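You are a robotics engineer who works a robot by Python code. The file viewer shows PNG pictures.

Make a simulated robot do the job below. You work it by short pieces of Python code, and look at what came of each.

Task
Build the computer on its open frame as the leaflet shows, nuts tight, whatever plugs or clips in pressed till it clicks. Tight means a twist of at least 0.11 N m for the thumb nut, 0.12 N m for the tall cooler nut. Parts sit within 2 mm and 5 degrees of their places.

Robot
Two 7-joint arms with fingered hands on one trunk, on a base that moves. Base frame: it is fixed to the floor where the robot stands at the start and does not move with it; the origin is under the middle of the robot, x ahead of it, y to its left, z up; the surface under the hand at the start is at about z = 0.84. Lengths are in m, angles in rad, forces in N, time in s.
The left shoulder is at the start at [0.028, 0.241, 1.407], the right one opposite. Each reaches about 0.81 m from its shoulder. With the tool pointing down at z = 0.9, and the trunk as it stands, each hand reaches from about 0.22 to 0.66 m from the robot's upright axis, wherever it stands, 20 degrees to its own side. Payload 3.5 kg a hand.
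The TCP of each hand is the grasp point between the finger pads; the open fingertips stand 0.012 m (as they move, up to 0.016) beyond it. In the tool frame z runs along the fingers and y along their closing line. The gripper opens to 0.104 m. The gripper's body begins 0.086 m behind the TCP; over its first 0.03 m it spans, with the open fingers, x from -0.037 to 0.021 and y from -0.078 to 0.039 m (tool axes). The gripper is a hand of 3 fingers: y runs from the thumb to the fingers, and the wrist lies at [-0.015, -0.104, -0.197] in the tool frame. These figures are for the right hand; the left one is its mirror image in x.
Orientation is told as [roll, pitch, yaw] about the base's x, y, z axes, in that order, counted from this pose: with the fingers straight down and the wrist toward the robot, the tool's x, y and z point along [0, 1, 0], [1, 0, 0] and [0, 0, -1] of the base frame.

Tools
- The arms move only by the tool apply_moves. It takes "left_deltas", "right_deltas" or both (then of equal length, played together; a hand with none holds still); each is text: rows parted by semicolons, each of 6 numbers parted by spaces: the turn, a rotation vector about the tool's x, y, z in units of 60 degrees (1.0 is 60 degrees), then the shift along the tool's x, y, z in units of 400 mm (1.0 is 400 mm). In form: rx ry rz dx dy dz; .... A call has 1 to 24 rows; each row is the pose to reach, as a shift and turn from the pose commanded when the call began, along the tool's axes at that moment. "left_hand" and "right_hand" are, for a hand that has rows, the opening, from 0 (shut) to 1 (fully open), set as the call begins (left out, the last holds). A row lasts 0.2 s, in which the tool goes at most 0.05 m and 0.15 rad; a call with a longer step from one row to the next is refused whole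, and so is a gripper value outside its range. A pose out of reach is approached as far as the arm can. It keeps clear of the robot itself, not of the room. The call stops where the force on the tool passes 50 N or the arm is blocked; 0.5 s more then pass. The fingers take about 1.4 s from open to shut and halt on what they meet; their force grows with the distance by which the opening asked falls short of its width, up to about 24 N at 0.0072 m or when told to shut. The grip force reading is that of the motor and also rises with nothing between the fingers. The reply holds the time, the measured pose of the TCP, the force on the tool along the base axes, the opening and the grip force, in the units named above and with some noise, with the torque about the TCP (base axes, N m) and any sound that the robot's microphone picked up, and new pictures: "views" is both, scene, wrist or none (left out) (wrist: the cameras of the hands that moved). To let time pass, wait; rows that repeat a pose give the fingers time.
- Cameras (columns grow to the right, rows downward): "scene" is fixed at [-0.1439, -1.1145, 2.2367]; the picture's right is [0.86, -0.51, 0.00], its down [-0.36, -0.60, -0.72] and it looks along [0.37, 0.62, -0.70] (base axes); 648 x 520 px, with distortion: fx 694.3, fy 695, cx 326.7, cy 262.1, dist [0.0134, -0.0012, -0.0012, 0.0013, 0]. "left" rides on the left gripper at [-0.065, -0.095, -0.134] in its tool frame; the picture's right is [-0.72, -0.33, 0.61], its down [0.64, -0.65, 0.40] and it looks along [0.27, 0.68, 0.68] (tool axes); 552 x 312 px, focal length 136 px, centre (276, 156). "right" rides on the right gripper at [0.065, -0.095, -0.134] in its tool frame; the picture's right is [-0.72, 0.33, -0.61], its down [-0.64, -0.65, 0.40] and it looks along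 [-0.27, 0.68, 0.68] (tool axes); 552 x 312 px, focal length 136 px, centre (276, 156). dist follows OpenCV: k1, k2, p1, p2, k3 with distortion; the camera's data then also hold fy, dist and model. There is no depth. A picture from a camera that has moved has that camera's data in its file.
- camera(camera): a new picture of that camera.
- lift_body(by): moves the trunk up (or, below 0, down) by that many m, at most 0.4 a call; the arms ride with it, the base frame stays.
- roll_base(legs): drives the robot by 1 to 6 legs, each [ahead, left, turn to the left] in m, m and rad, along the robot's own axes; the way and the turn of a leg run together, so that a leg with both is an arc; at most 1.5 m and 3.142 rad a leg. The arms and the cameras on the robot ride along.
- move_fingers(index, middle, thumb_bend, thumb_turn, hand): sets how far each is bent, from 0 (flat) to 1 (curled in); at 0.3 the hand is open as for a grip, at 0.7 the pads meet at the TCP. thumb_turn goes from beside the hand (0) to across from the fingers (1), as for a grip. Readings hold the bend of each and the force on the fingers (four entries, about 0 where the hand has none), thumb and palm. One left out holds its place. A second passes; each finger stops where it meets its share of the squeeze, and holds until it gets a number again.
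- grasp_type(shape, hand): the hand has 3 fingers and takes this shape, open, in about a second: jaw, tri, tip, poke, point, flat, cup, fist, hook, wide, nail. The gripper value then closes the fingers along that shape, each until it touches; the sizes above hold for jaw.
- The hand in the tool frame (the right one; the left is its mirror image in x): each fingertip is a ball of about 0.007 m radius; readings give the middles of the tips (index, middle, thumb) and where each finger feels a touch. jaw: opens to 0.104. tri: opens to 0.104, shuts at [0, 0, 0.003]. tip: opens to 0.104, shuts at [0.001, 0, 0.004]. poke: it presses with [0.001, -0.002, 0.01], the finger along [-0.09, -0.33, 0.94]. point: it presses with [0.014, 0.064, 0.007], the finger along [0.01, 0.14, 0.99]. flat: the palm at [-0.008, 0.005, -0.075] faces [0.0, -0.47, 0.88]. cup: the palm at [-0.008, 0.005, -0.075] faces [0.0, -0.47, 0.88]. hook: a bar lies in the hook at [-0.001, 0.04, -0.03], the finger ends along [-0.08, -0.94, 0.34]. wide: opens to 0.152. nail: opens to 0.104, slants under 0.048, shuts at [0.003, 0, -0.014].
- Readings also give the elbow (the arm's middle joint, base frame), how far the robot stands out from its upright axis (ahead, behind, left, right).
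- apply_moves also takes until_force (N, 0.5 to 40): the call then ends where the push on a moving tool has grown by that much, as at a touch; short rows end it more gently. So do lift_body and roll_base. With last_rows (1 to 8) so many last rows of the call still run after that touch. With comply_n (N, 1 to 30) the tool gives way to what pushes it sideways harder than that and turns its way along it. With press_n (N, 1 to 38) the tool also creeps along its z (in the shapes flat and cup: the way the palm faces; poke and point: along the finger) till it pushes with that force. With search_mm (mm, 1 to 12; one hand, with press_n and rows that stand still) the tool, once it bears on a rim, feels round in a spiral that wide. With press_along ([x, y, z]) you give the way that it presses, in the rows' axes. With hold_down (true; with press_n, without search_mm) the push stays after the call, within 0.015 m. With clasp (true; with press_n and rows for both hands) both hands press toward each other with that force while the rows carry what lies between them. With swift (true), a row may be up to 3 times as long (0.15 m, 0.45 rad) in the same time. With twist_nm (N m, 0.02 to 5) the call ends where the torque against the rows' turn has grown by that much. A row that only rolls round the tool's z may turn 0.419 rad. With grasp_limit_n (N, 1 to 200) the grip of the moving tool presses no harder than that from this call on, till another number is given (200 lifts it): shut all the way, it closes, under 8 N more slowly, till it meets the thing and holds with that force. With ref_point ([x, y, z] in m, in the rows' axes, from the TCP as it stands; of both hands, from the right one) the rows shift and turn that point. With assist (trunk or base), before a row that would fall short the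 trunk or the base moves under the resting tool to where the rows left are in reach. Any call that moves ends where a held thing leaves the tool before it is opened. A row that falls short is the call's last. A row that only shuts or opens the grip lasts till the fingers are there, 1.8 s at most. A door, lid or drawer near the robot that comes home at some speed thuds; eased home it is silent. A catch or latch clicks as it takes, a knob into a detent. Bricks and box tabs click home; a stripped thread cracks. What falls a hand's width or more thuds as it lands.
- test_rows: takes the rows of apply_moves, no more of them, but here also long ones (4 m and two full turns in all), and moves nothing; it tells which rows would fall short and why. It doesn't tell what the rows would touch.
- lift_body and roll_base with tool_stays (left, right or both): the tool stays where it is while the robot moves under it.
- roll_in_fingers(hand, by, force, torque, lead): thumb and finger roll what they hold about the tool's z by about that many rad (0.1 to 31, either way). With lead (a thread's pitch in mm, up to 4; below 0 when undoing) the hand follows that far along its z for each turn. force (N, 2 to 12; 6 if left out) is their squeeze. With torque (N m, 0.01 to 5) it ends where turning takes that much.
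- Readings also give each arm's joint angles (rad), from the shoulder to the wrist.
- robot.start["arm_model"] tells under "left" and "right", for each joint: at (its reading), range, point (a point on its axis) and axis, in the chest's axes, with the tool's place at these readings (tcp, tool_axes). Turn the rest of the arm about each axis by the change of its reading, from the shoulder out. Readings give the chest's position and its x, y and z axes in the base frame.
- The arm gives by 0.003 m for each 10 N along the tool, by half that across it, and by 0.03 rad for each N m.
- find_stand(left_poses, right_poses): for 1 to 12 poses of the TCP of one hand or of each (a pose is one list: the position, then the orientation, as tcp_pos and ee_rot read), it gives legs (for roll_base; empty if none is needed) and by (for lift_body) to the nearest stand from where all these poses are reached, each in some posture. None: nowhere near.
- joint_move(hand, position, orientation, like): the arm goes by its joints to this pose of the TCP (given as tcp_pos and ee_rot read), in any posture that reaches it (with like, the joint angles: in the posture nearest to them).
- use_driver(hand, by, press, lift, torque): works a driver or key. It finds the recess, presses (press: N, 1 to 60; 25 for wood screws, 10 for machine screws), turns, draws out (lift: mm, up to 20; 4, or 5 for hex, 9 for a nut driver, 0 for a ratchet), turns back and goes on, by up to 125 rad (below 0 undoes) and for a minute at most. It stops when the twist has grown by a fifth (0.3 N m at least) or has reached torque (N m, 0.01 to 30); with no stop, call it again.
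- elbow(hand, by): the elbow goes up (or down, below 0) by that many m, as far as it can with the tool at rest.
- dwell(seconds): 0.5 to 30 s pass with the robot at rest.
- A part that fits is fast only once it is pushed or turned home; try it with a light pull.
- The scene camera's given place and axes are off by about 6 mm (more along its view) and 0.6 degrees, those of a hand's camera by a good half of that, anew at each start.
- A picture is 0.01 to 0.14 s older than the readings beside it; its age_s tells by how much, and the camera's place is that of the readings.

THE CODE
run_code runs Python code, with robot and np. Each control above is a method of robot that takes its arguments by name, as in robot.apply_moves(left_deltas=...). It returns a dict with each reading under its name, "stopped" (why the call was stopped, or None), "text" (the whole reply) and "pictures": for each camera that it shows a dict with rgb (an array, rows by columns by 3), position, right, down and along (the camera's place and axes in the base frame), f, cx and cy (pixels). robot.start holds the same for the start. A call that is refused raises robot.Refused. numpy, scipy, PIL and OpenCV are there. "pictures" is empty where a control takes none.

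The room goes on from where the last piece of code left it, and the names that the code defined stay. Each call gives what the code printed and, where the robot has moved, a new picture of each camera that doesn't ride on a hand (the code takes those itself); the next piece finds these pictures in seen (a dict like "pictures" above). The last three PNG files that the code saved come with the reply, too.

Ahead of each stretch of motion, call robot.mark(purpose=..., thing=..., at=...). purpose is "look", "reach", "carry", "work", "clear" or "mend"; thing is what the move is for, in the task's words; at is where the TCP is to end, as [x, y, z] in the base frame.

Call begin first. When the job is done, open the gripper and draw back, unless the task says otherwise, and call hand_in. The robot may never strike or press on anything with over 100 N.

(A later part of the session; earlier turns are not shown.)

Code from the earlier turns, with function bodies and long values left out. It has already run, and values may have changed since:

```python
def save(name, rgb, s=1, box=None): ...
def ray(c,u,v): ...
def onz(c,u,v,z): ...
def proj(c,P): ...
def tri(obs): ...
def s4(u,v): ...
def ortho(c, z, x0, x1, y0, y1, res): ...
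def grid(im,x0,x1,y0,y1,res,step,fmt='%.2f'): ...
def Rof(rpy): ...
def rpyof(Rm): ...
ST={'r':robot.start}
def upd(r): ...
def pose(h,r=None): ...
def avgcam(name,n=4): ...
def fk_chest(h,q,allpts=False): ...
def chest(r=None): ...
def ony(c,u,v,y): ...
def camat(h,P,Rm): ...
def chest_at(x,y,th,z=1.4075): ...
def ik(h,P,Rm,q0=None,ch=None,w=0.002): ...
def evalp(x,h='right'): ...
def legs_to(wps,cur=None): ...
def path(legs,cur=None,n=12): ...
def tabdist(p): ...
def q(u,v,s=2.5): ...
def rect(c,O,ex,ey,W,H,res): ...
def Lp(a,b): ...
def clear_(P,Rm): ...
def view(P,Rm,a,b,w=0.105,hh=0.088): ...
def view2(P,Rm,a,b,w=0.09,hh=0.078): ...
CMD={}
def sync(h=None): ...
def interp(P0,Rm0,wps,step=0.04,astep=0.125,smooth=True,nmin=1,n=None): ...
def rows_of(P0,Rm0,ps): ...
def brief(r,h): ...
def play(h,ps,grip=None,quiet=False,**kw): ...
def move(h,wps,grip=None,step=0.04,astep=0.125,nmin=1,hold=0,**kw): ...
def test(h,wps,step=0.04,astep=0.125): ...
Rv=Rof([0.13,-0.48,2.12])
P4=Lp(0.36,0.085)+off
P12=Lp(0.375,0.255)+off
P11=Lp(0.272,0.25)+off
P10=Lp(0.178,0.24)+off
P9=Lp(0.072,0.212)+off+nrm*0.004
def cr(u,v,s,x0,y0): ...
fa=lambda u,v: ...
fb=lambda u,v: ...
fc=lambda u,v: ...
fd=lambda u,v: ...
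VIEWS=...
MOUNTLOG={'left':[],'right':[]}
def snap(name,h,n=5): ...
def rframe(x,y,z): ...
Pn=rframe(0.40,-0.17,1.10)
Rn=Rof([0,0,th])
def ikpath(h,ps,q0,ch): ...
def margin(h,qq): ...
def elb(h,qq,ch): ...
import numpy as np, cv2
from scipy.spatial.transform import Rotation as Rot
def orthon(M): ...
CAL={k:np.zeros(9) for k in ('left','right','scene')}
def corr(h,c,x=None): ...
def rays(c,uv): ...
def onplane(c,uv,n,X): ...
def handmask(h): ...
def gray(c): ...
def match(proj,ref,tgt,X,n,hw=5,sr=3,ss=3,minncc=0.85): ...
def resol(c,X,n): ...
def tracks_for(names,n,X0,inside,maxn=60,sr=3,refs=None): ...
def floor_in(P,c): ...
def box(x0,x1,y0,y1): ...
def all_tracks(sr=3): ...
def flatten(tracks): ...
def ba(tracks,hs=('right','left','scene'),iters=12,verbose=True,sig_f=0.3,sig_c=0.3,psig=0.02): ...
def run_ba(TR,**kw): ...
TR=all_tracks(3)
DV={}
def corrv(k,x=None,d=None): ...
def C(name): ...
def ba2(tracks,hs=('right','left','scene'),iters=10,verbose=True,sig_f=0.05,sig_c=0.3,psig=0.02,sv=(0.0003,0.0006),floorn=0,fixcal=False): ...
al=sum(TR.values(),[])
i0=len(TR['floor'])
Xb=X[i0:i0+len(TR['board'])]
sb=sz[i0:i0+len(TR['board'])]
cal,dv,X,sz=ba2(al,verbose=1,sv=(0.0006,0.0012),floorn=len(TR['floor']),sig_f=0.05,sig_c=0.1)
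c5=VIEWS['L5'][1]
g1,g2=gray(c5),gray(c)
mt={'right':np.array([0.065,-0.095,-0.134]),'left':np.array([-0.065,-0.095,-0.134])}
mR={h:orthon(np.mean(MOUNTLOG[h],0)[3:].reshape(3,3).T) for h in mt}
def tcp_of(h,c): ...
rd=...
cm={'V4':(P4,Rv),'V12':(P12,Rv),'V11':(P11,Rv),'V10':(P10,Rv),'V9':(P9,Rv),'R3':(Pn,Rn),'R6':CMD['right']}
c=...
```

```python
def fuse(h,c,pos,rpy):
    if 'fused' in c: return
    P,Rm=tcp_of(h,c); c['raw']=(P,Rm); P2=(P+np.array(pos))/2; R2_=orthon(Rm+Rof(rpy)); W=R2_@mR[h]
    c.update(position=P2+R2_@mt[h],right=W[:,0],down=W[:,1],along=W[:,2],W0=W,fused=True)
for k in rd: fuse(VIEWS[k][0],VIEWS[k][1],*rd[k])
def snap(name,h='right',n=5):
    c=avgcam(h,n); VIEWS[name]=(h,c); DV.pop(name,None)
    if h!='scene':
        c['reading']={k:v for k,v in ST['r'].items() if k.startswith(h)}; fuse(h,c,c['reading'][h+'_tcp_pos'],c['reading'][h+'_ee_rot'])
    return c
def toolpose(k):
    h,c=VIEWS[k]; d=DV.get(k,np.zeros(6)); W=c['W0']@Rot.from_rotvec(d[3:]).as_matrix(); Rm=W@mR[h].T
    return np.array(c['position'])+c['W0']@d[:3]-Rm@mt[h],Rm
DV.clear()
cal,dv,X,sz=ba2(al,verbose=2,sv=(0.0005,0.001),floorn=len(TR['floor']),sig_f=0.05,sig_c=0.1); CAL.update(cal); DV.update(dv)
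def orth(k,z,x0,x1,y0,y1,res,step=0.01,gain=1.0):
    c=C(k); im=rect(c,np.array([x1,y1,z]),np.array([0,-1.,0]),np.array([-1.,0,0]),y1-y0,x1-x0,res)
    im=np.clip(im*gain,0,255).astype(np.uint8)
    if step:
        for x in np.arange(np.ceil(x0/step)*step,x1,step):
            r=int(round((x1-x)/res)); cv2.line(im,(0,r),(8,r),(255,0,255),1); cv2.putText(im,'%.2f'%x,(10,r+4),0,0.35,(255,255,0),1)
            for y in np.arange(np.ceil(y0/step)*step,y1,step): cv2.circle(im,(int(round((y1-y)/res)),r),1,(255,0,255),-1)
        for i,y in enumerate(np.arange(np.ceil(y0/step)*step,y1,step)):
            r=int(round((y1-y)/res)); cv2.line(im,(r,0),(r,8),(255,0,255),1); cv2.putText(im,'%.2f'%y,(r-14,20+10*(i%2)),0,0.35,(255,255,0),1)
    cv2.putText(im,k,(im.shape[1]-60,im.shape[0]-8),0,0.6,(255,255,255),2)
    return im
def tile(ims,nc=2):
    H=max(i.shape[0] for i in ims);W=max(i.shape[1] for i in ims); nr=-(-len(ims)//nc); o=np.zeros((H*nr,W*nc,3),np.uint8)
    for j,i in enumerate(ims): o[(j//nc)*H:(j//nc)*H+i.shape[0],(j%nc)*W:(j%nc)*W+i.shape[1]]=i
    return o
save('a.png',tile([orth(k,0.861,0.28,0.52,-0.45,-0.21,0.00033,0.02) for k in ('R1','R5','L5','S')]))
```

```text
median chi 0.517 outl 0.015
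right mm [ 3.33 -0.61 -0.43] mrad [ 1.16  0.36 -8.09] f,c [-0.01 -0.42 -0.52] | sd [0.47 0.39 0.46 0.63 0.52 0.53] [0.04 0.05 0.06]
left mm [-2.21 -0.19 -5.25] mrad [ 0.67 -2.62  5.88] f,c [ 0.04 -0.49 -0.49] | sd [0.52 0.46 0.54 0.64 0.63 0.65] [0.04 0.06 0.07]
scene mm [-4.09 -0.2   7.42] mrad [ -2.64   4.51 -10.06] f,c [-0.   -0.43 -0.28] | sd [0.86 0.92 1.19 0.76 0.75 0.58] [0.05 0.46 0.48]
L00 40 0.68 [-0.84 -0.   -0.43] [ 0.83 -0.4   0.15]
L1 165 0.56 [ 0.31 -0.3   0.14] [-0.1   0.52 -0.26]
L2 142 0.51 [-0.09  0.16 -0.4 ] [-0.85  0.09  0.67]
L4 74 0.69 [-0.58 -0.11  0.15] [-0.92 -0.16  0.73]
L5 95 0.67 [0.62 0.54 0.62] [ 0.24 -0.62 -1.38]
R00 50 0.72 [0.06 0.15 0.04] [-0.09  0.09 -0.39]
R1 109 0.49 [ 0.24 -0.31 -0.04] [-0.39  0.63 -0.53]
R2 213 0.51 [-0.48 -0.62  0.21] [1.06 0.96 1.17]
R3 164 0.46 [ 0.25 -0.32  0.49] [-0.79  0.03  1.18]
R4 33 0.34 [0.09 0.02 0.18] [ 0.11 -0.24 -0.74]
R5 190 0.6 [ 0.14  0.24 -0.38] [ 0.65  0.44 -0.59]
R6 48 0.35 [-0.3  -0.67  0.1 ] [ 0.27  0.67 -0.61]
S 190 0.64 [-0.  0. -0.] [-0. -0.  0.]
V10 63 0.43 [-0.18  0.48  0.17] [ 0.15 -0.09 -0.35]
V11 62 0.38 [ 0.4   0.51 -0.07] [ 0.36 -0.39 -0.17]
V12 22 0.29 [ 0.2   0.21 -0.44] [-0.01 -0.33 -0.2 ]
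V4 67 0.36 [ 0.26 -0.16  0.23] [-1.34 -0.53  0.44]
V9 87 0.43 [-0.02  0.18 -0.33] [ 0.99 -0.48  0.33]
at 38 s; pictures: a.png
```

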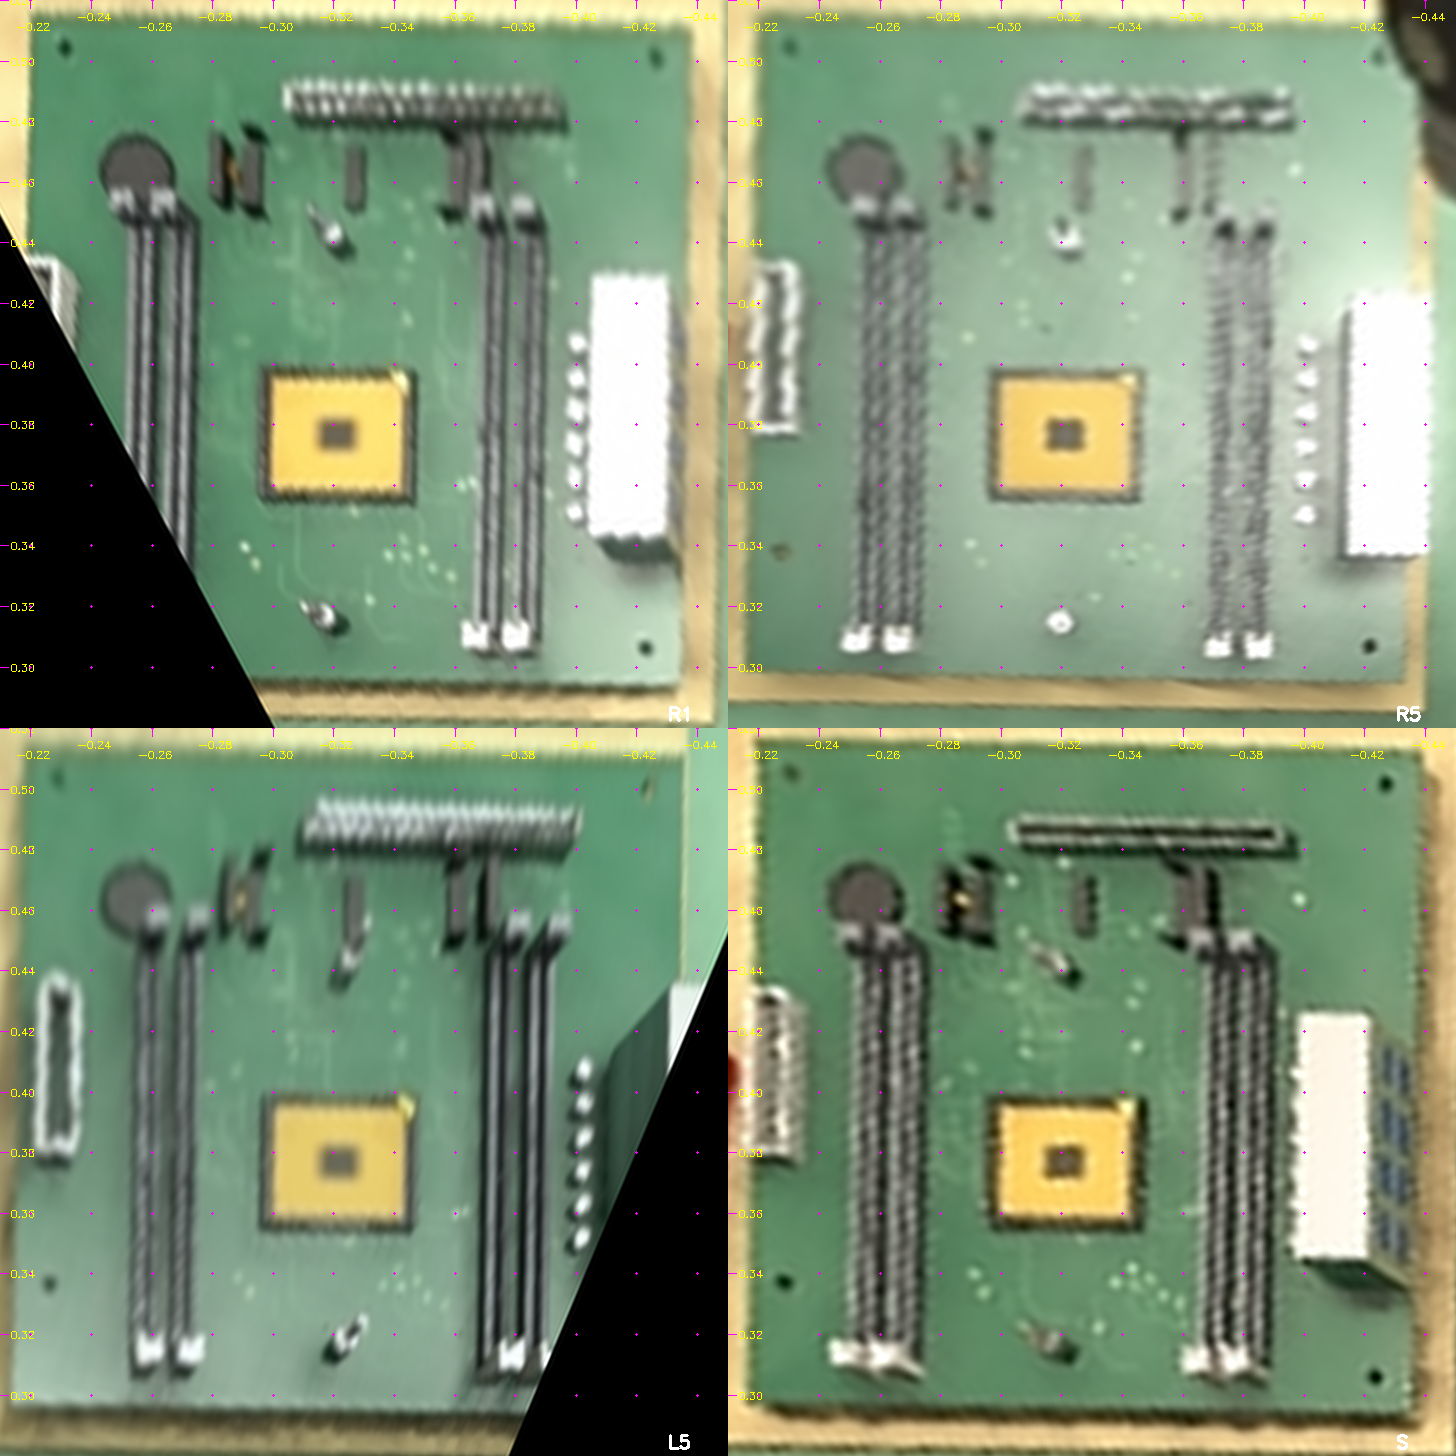

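```python
save('a.png',tile([orth(k,0.890,0.32,0.43,-0.45,-0.385,0.00018,0.01) for k in ('R1','R5','R6','S')],4))
save('b.png',tile([orth(k,0.862,0.44,0.74,0.44,0.78,0.0005,0.02) for k in ('S','L00','R00','R2')],2))
```

```text
at 38 s; pictures: a.png, b.png
```

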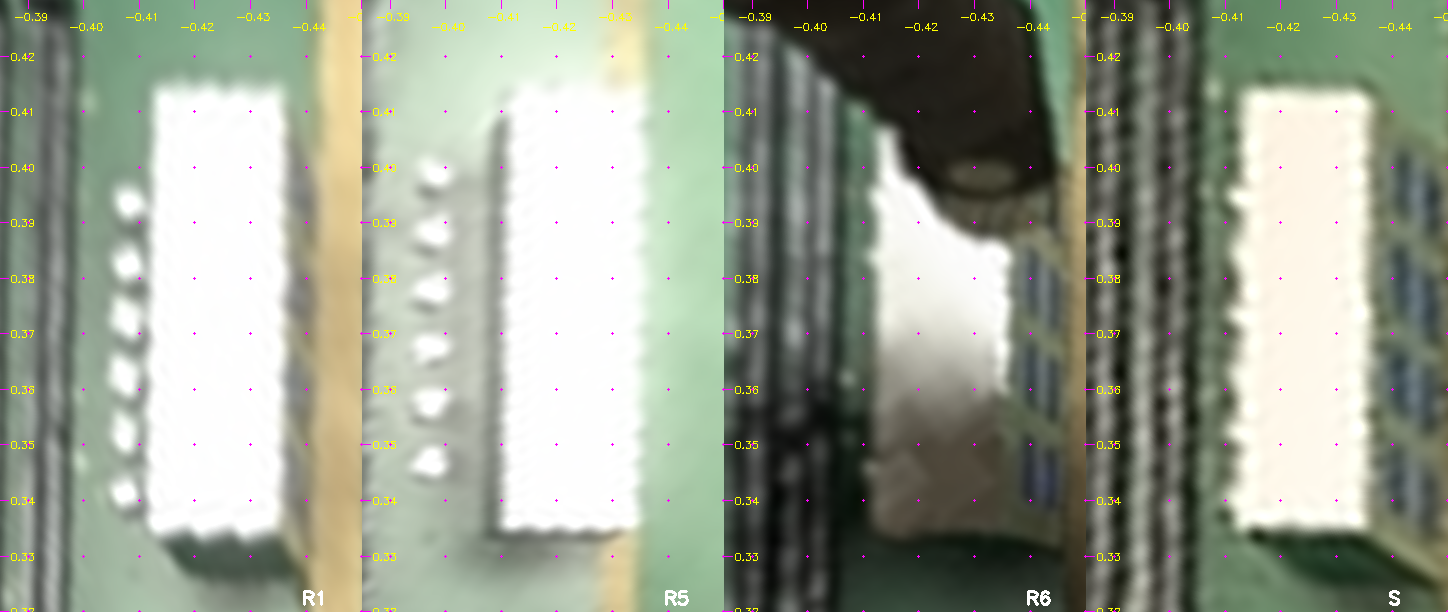

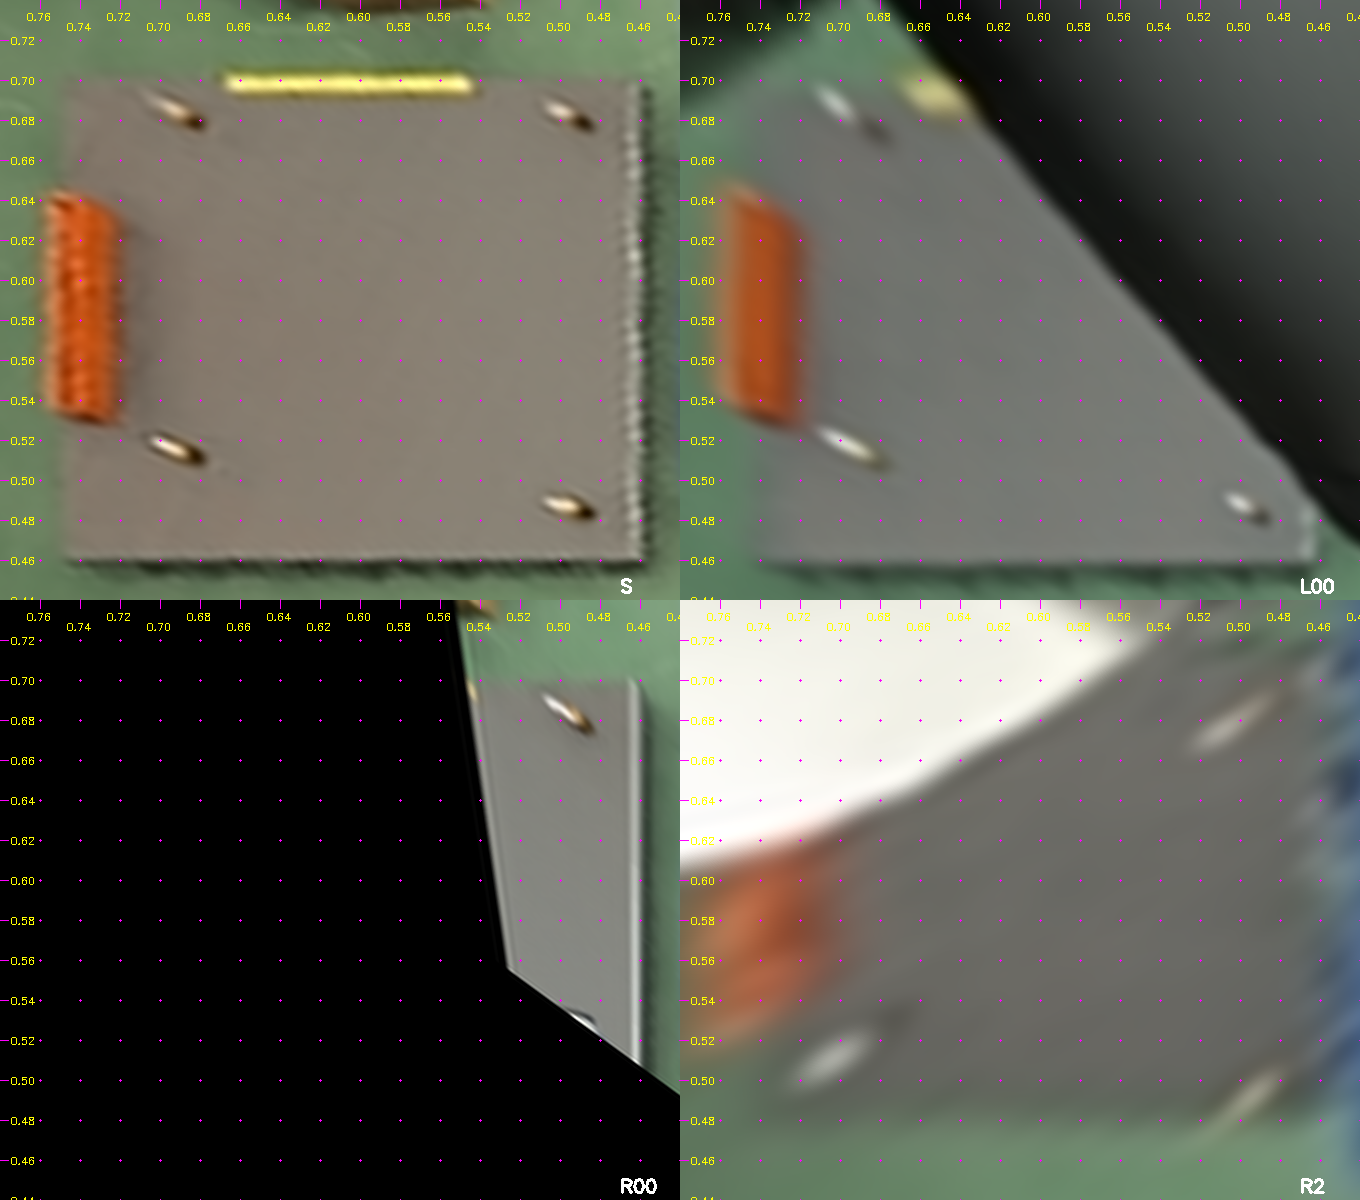

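```python
Rg=Rof([0,0,np.pi/2-0.018]); Pg=np.array([0.395,-0.4242,0.885])
robot.mark(purpose='reach',thing='mainboard',at=Pg.tolist())
r=move('right',[(Pg+[0,0,0.025],Rg),(Pg,Rg)],step=0.02)
c=snap('R7'); save('a.png',c['rgb'],6,(170,100,350,270))
r=move('right',[(Pg,Rg)],grip=0.0); print(r['right_fingertips'],r['right_bend'])
c=snap('R8'); save('b.png',c['rgb'],6,(170,100,350,270))
```

```text
t 39.5 stop: None | P [ 0.3964 -0.4231  0.8836] rpy [0.    0.    1.556] F [0.1, -0.5, -0.4] T [0.01, -0.01, 0.02] w 0.0511 gf 0.1 [0.1, 0.1, 0.0, 0.1, 0.1, 0.0]
    right joints allow a turn about the tool's z of : [1.745, -3.316]
t 41.7 stop: None | P [ 0.3959 -0.4227  0.8839] rpy [0.    0.    1.556] F [-0.6, 1.8, -0.9] T [0.07, 0.0, 0.07] w 0.0186 gf 24.0 [14.7, 7.8, 0.0, 0.0, 21.4, 0.0]
    left_mean force : [0.08, -0.04, 0.24]
    right_mean force : [-0.21, 0.32, 0.1]
    right_touch : [[0.0049, 0.0112, 0.0033], [-0.0111, 0.0108, 0.0046], [0.0003, -0.0134, 0.0025]]
    right joints allow a turn about the tool's z of : [1.745, -3.316]
[[0.0048, 0.015, 0.0041], [-0.0117, 0.0163, 0.0034], [-0.0002, -0.0169, 0.0032]] [0.64, 0.63, 0.62, 1.0]
at 42 s; pictures: scene, a.png, b.png
```

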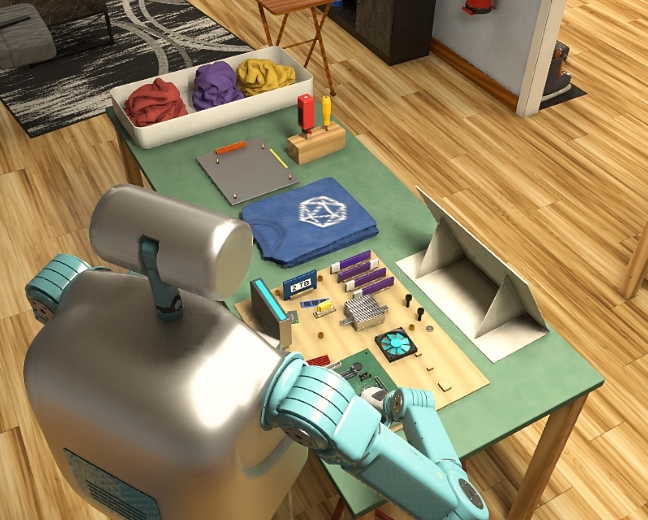

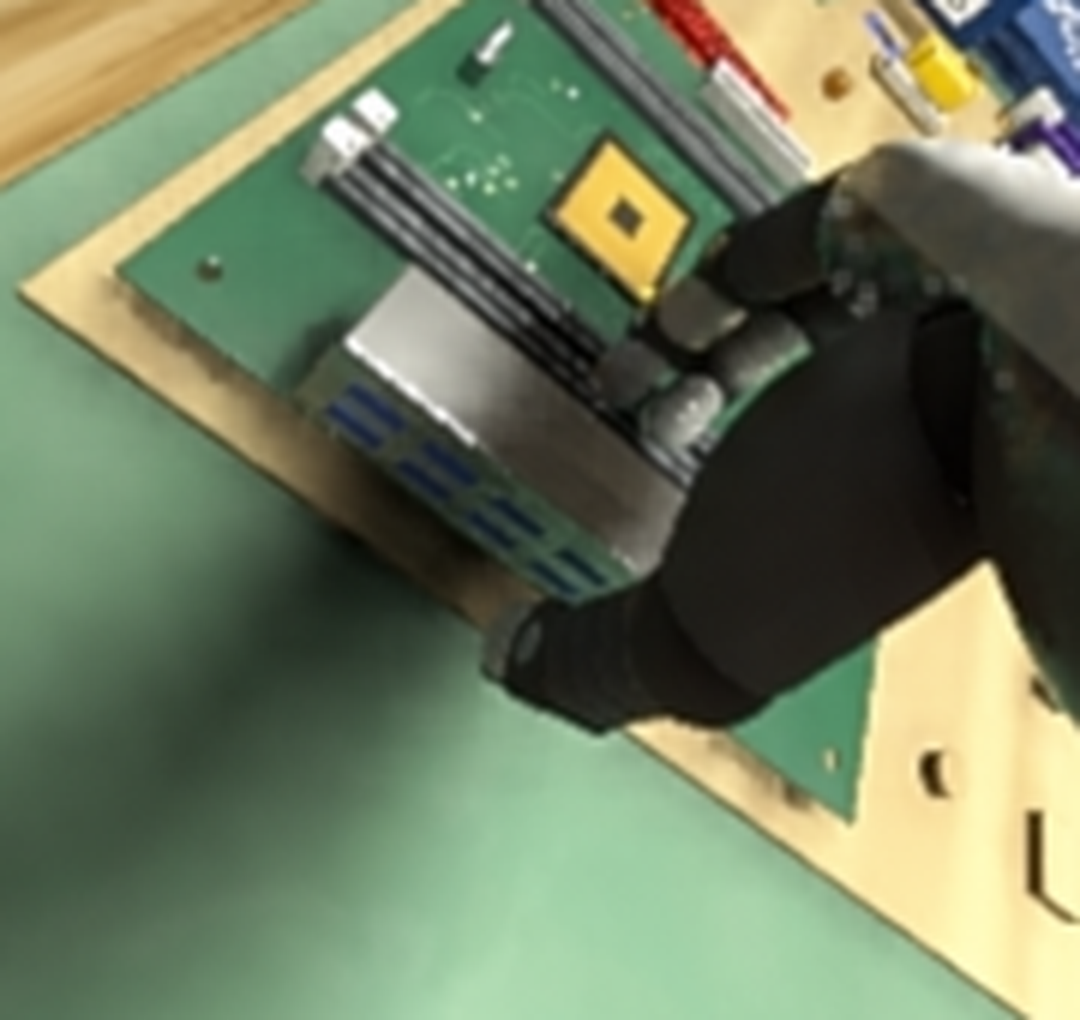

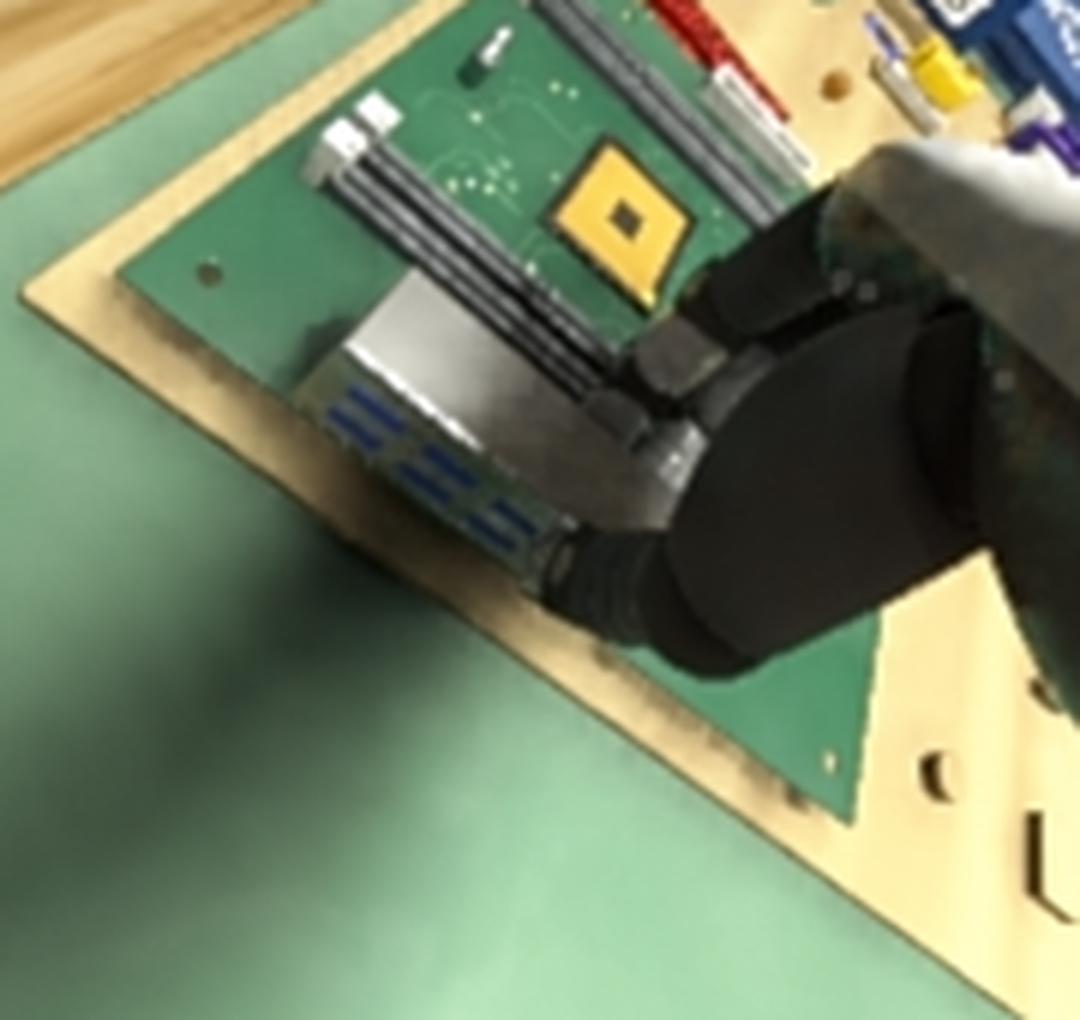

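```python
robot.mark(purpose='carry',thing='mainboard',at=[0.575,0.49,0.89])
r=move('right',[(Pg+[0,0,0.03],Rg)],step=0.01); print(r['right_fingertips'])
c=snap('R9'); save('b.png',c['rgb'],6,(170,80,350,270))
c=snap('L9','left'); save('l.png',c['rgb'],5,(300,0,552,200))
```

```text
t 42.9 stop: None | P [ 0.3947 -0.4243  0.9133] rpy [-0.001  0.009  1.554] F [0.1, -0.1, -5.9] T [-0.27, 0.01, -0.01] w 0.017 gf 23.8 [15.7, 8.8, 0.0, 0.0, 23.8, 0.1]
    right_touch : [[0.0067, 0.0133, 0.004], [-0.0115, 0.0121, 0.0038], [0.0002, -0.0124, 0.0032]]
    right joints allow a turn about the tool's z of : [1.92, -3.316]
[[0.0071, 0.0152, 0.005], [-0.0106, 0.0169, 0.0053], [0.0016, -0.016, 0.002]]
at 43 s; pictures: scene, b.png, l.png
```

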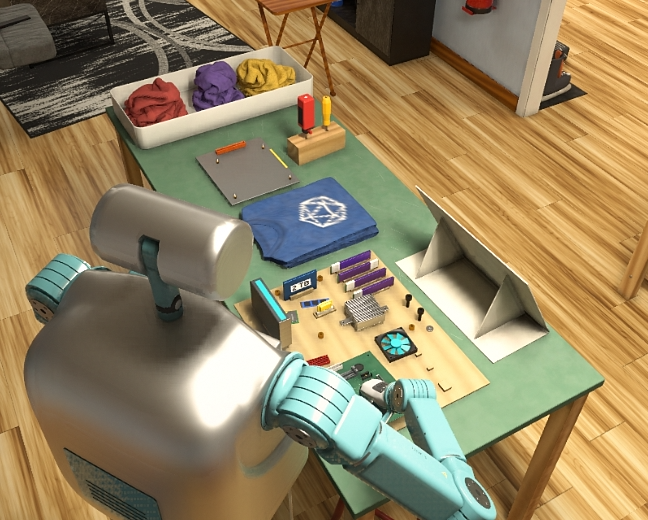

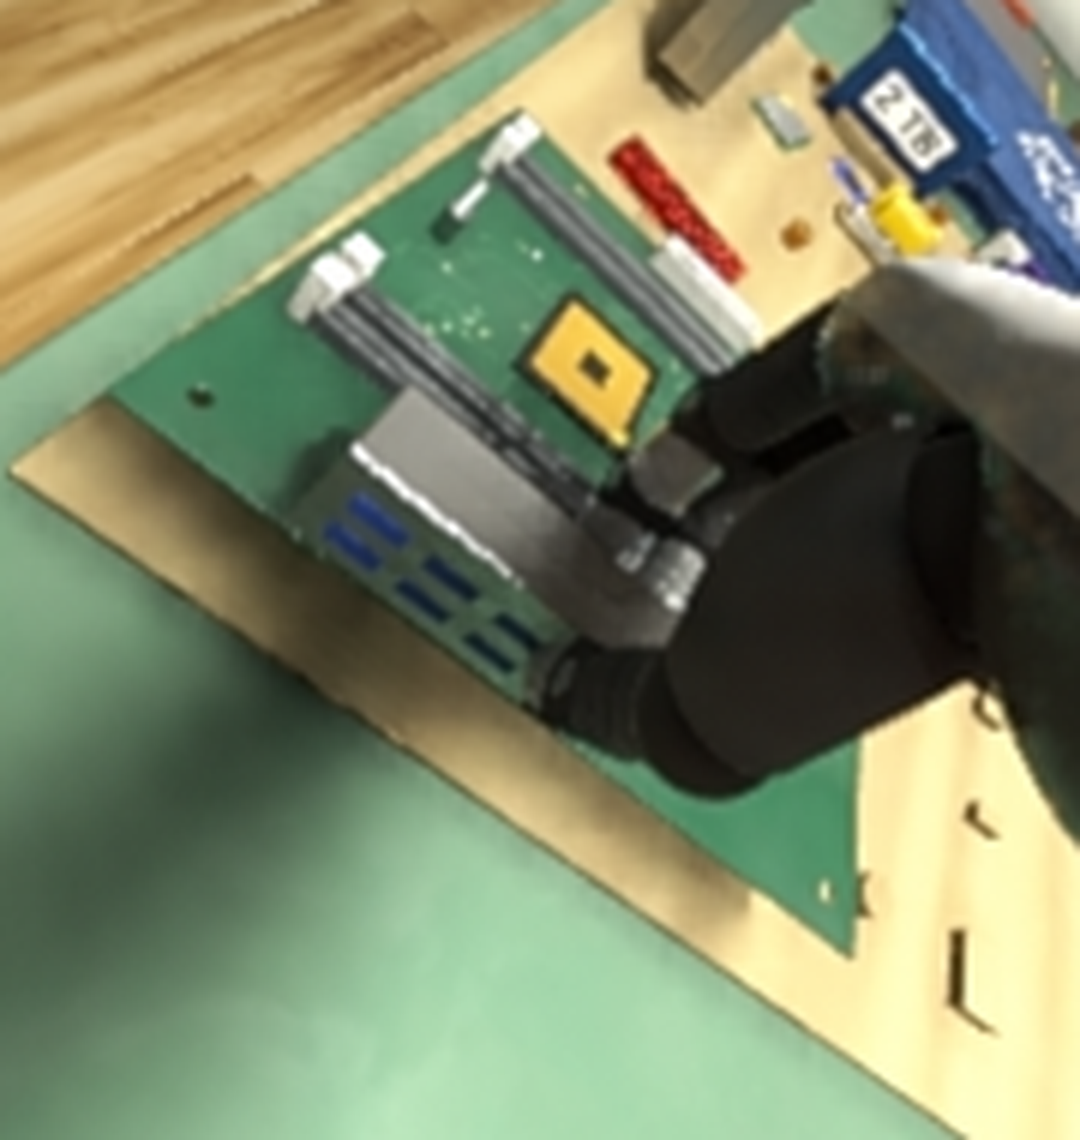

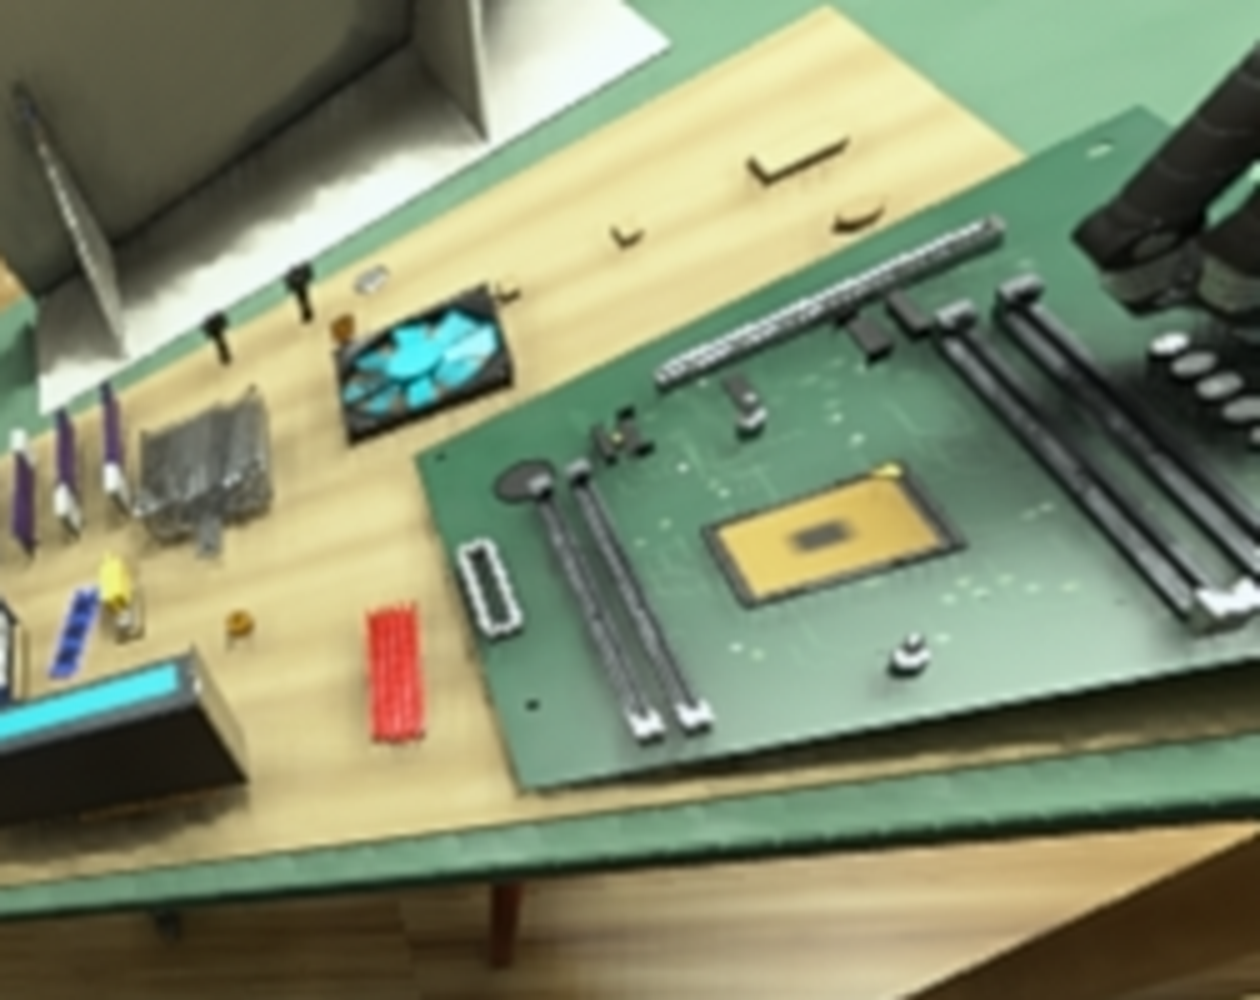

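```python
robot.mark(purpose='mend',thing='mainboard',at=Pg.tolist())
r=move('right',[(Pg+[0,0,0.006],Rg),(Pg+[0,0,0.001],Rg)],step=0.006)
r=move('right',[(Pg+[0,0,0.001],Rg)],grip=0.42)
snap('R10'); snap('L10','left')
save('a.png',tile([orth(k,0.861,0.28,0.52,-0.45,-0.21,0.00033,0.02) for k in ('R7','R10','L5','L10')]))
```

```text
t 44.3 stop: None | P [ 0.3943 -0.4242  0.8841] rpy [-0.002 -0.007  1.555] F [-0.6, -0.4, -2.3] T [0.07, 0.01, -0.01] w 0.0161 gf 24.3 [14.8, 7.9, 0.0, 0.0, 23.0, 0.0]
    right_touch : [[0.0068, 0.0109, 0.0039], [-0.0108, 0.0111, 0.0041], [0.0005, -0.0139, 0.0033]]
    right joints allow a turn about the tool's z of : [1.745, -3.316]
t 45.8 stop: None | P [ 0.3945 -0.4256  0.8844] rpy [0.002 0.    1.555] F [-0.3, -0.8, 0.4] T [-0.01, 0.02, -0.01] w 0.043 gf 0.1 [0.0, 0.0, 0.0, 0.1, 0.0, 0.1]
    left_mean force : [-0.01, 0.01, -0.12]
    right_mean force : [-0.18, -0.08, -0.33]
    right joints allow a turn about the tool's z of : [1.745, -3.316]
at 46 s; pictures: scene, a.png
```

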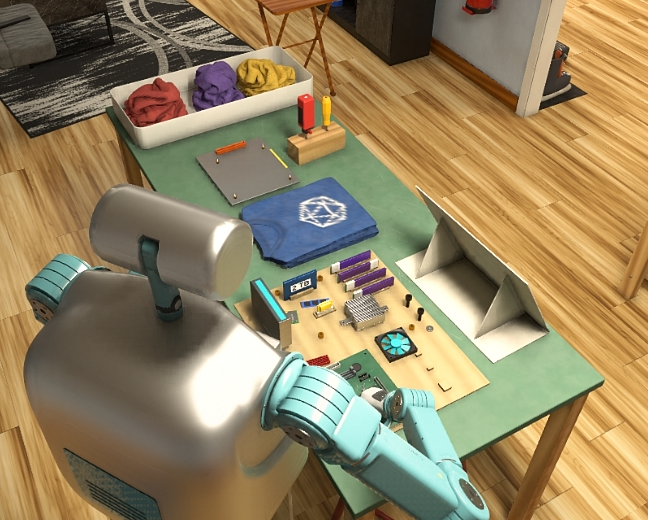

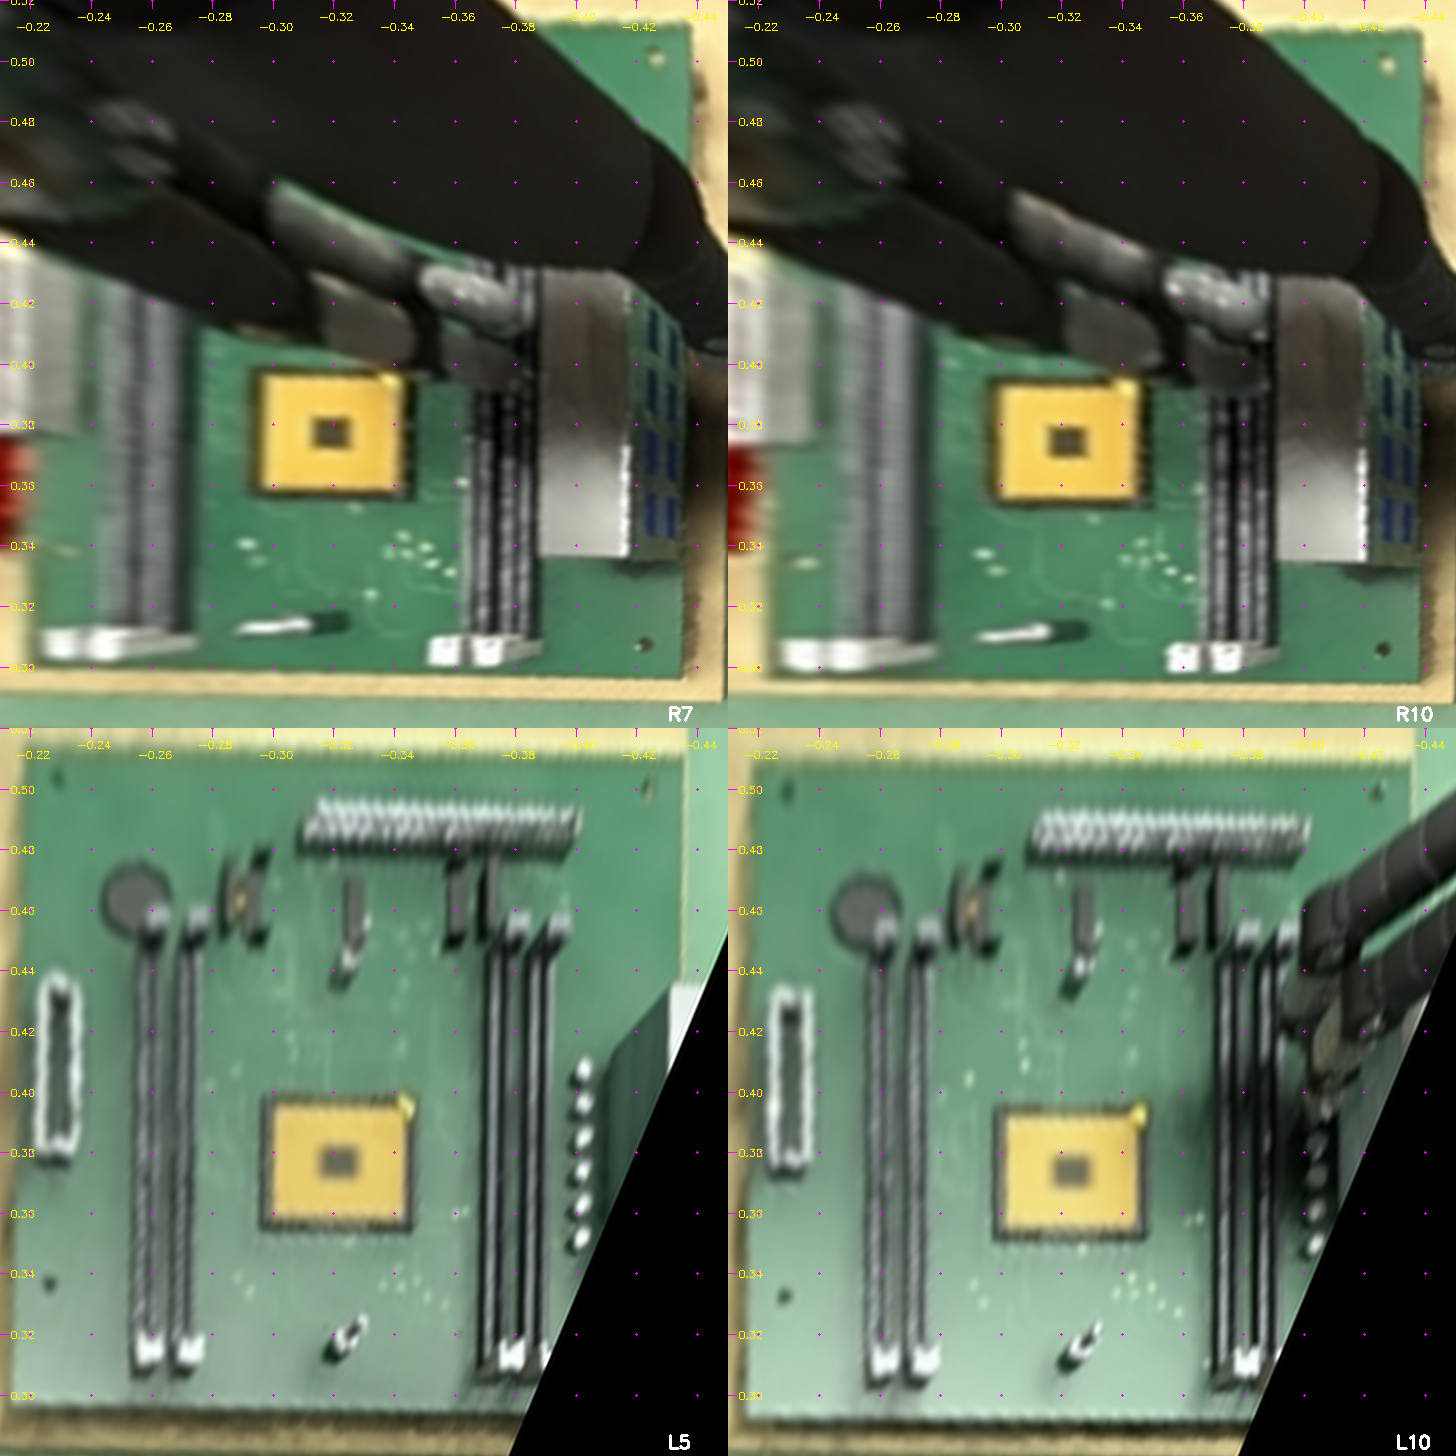

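```python
save('a.png',tile([orth(k,0.870,0.36,0.45,-0.26,-0.20,0.00017,0.01) for k in ('R5','L5','L00','S','R00','R7','L1','L10')],4))
save('b.png',tile([orth(k,0.965,0.28,0.38,-0.14,0.08,0.0003,0.02) for k in ('R00','L00','R5','L5','S','R6')],2))
```

```text
at 46 s; pictures: a.png, b.png
```

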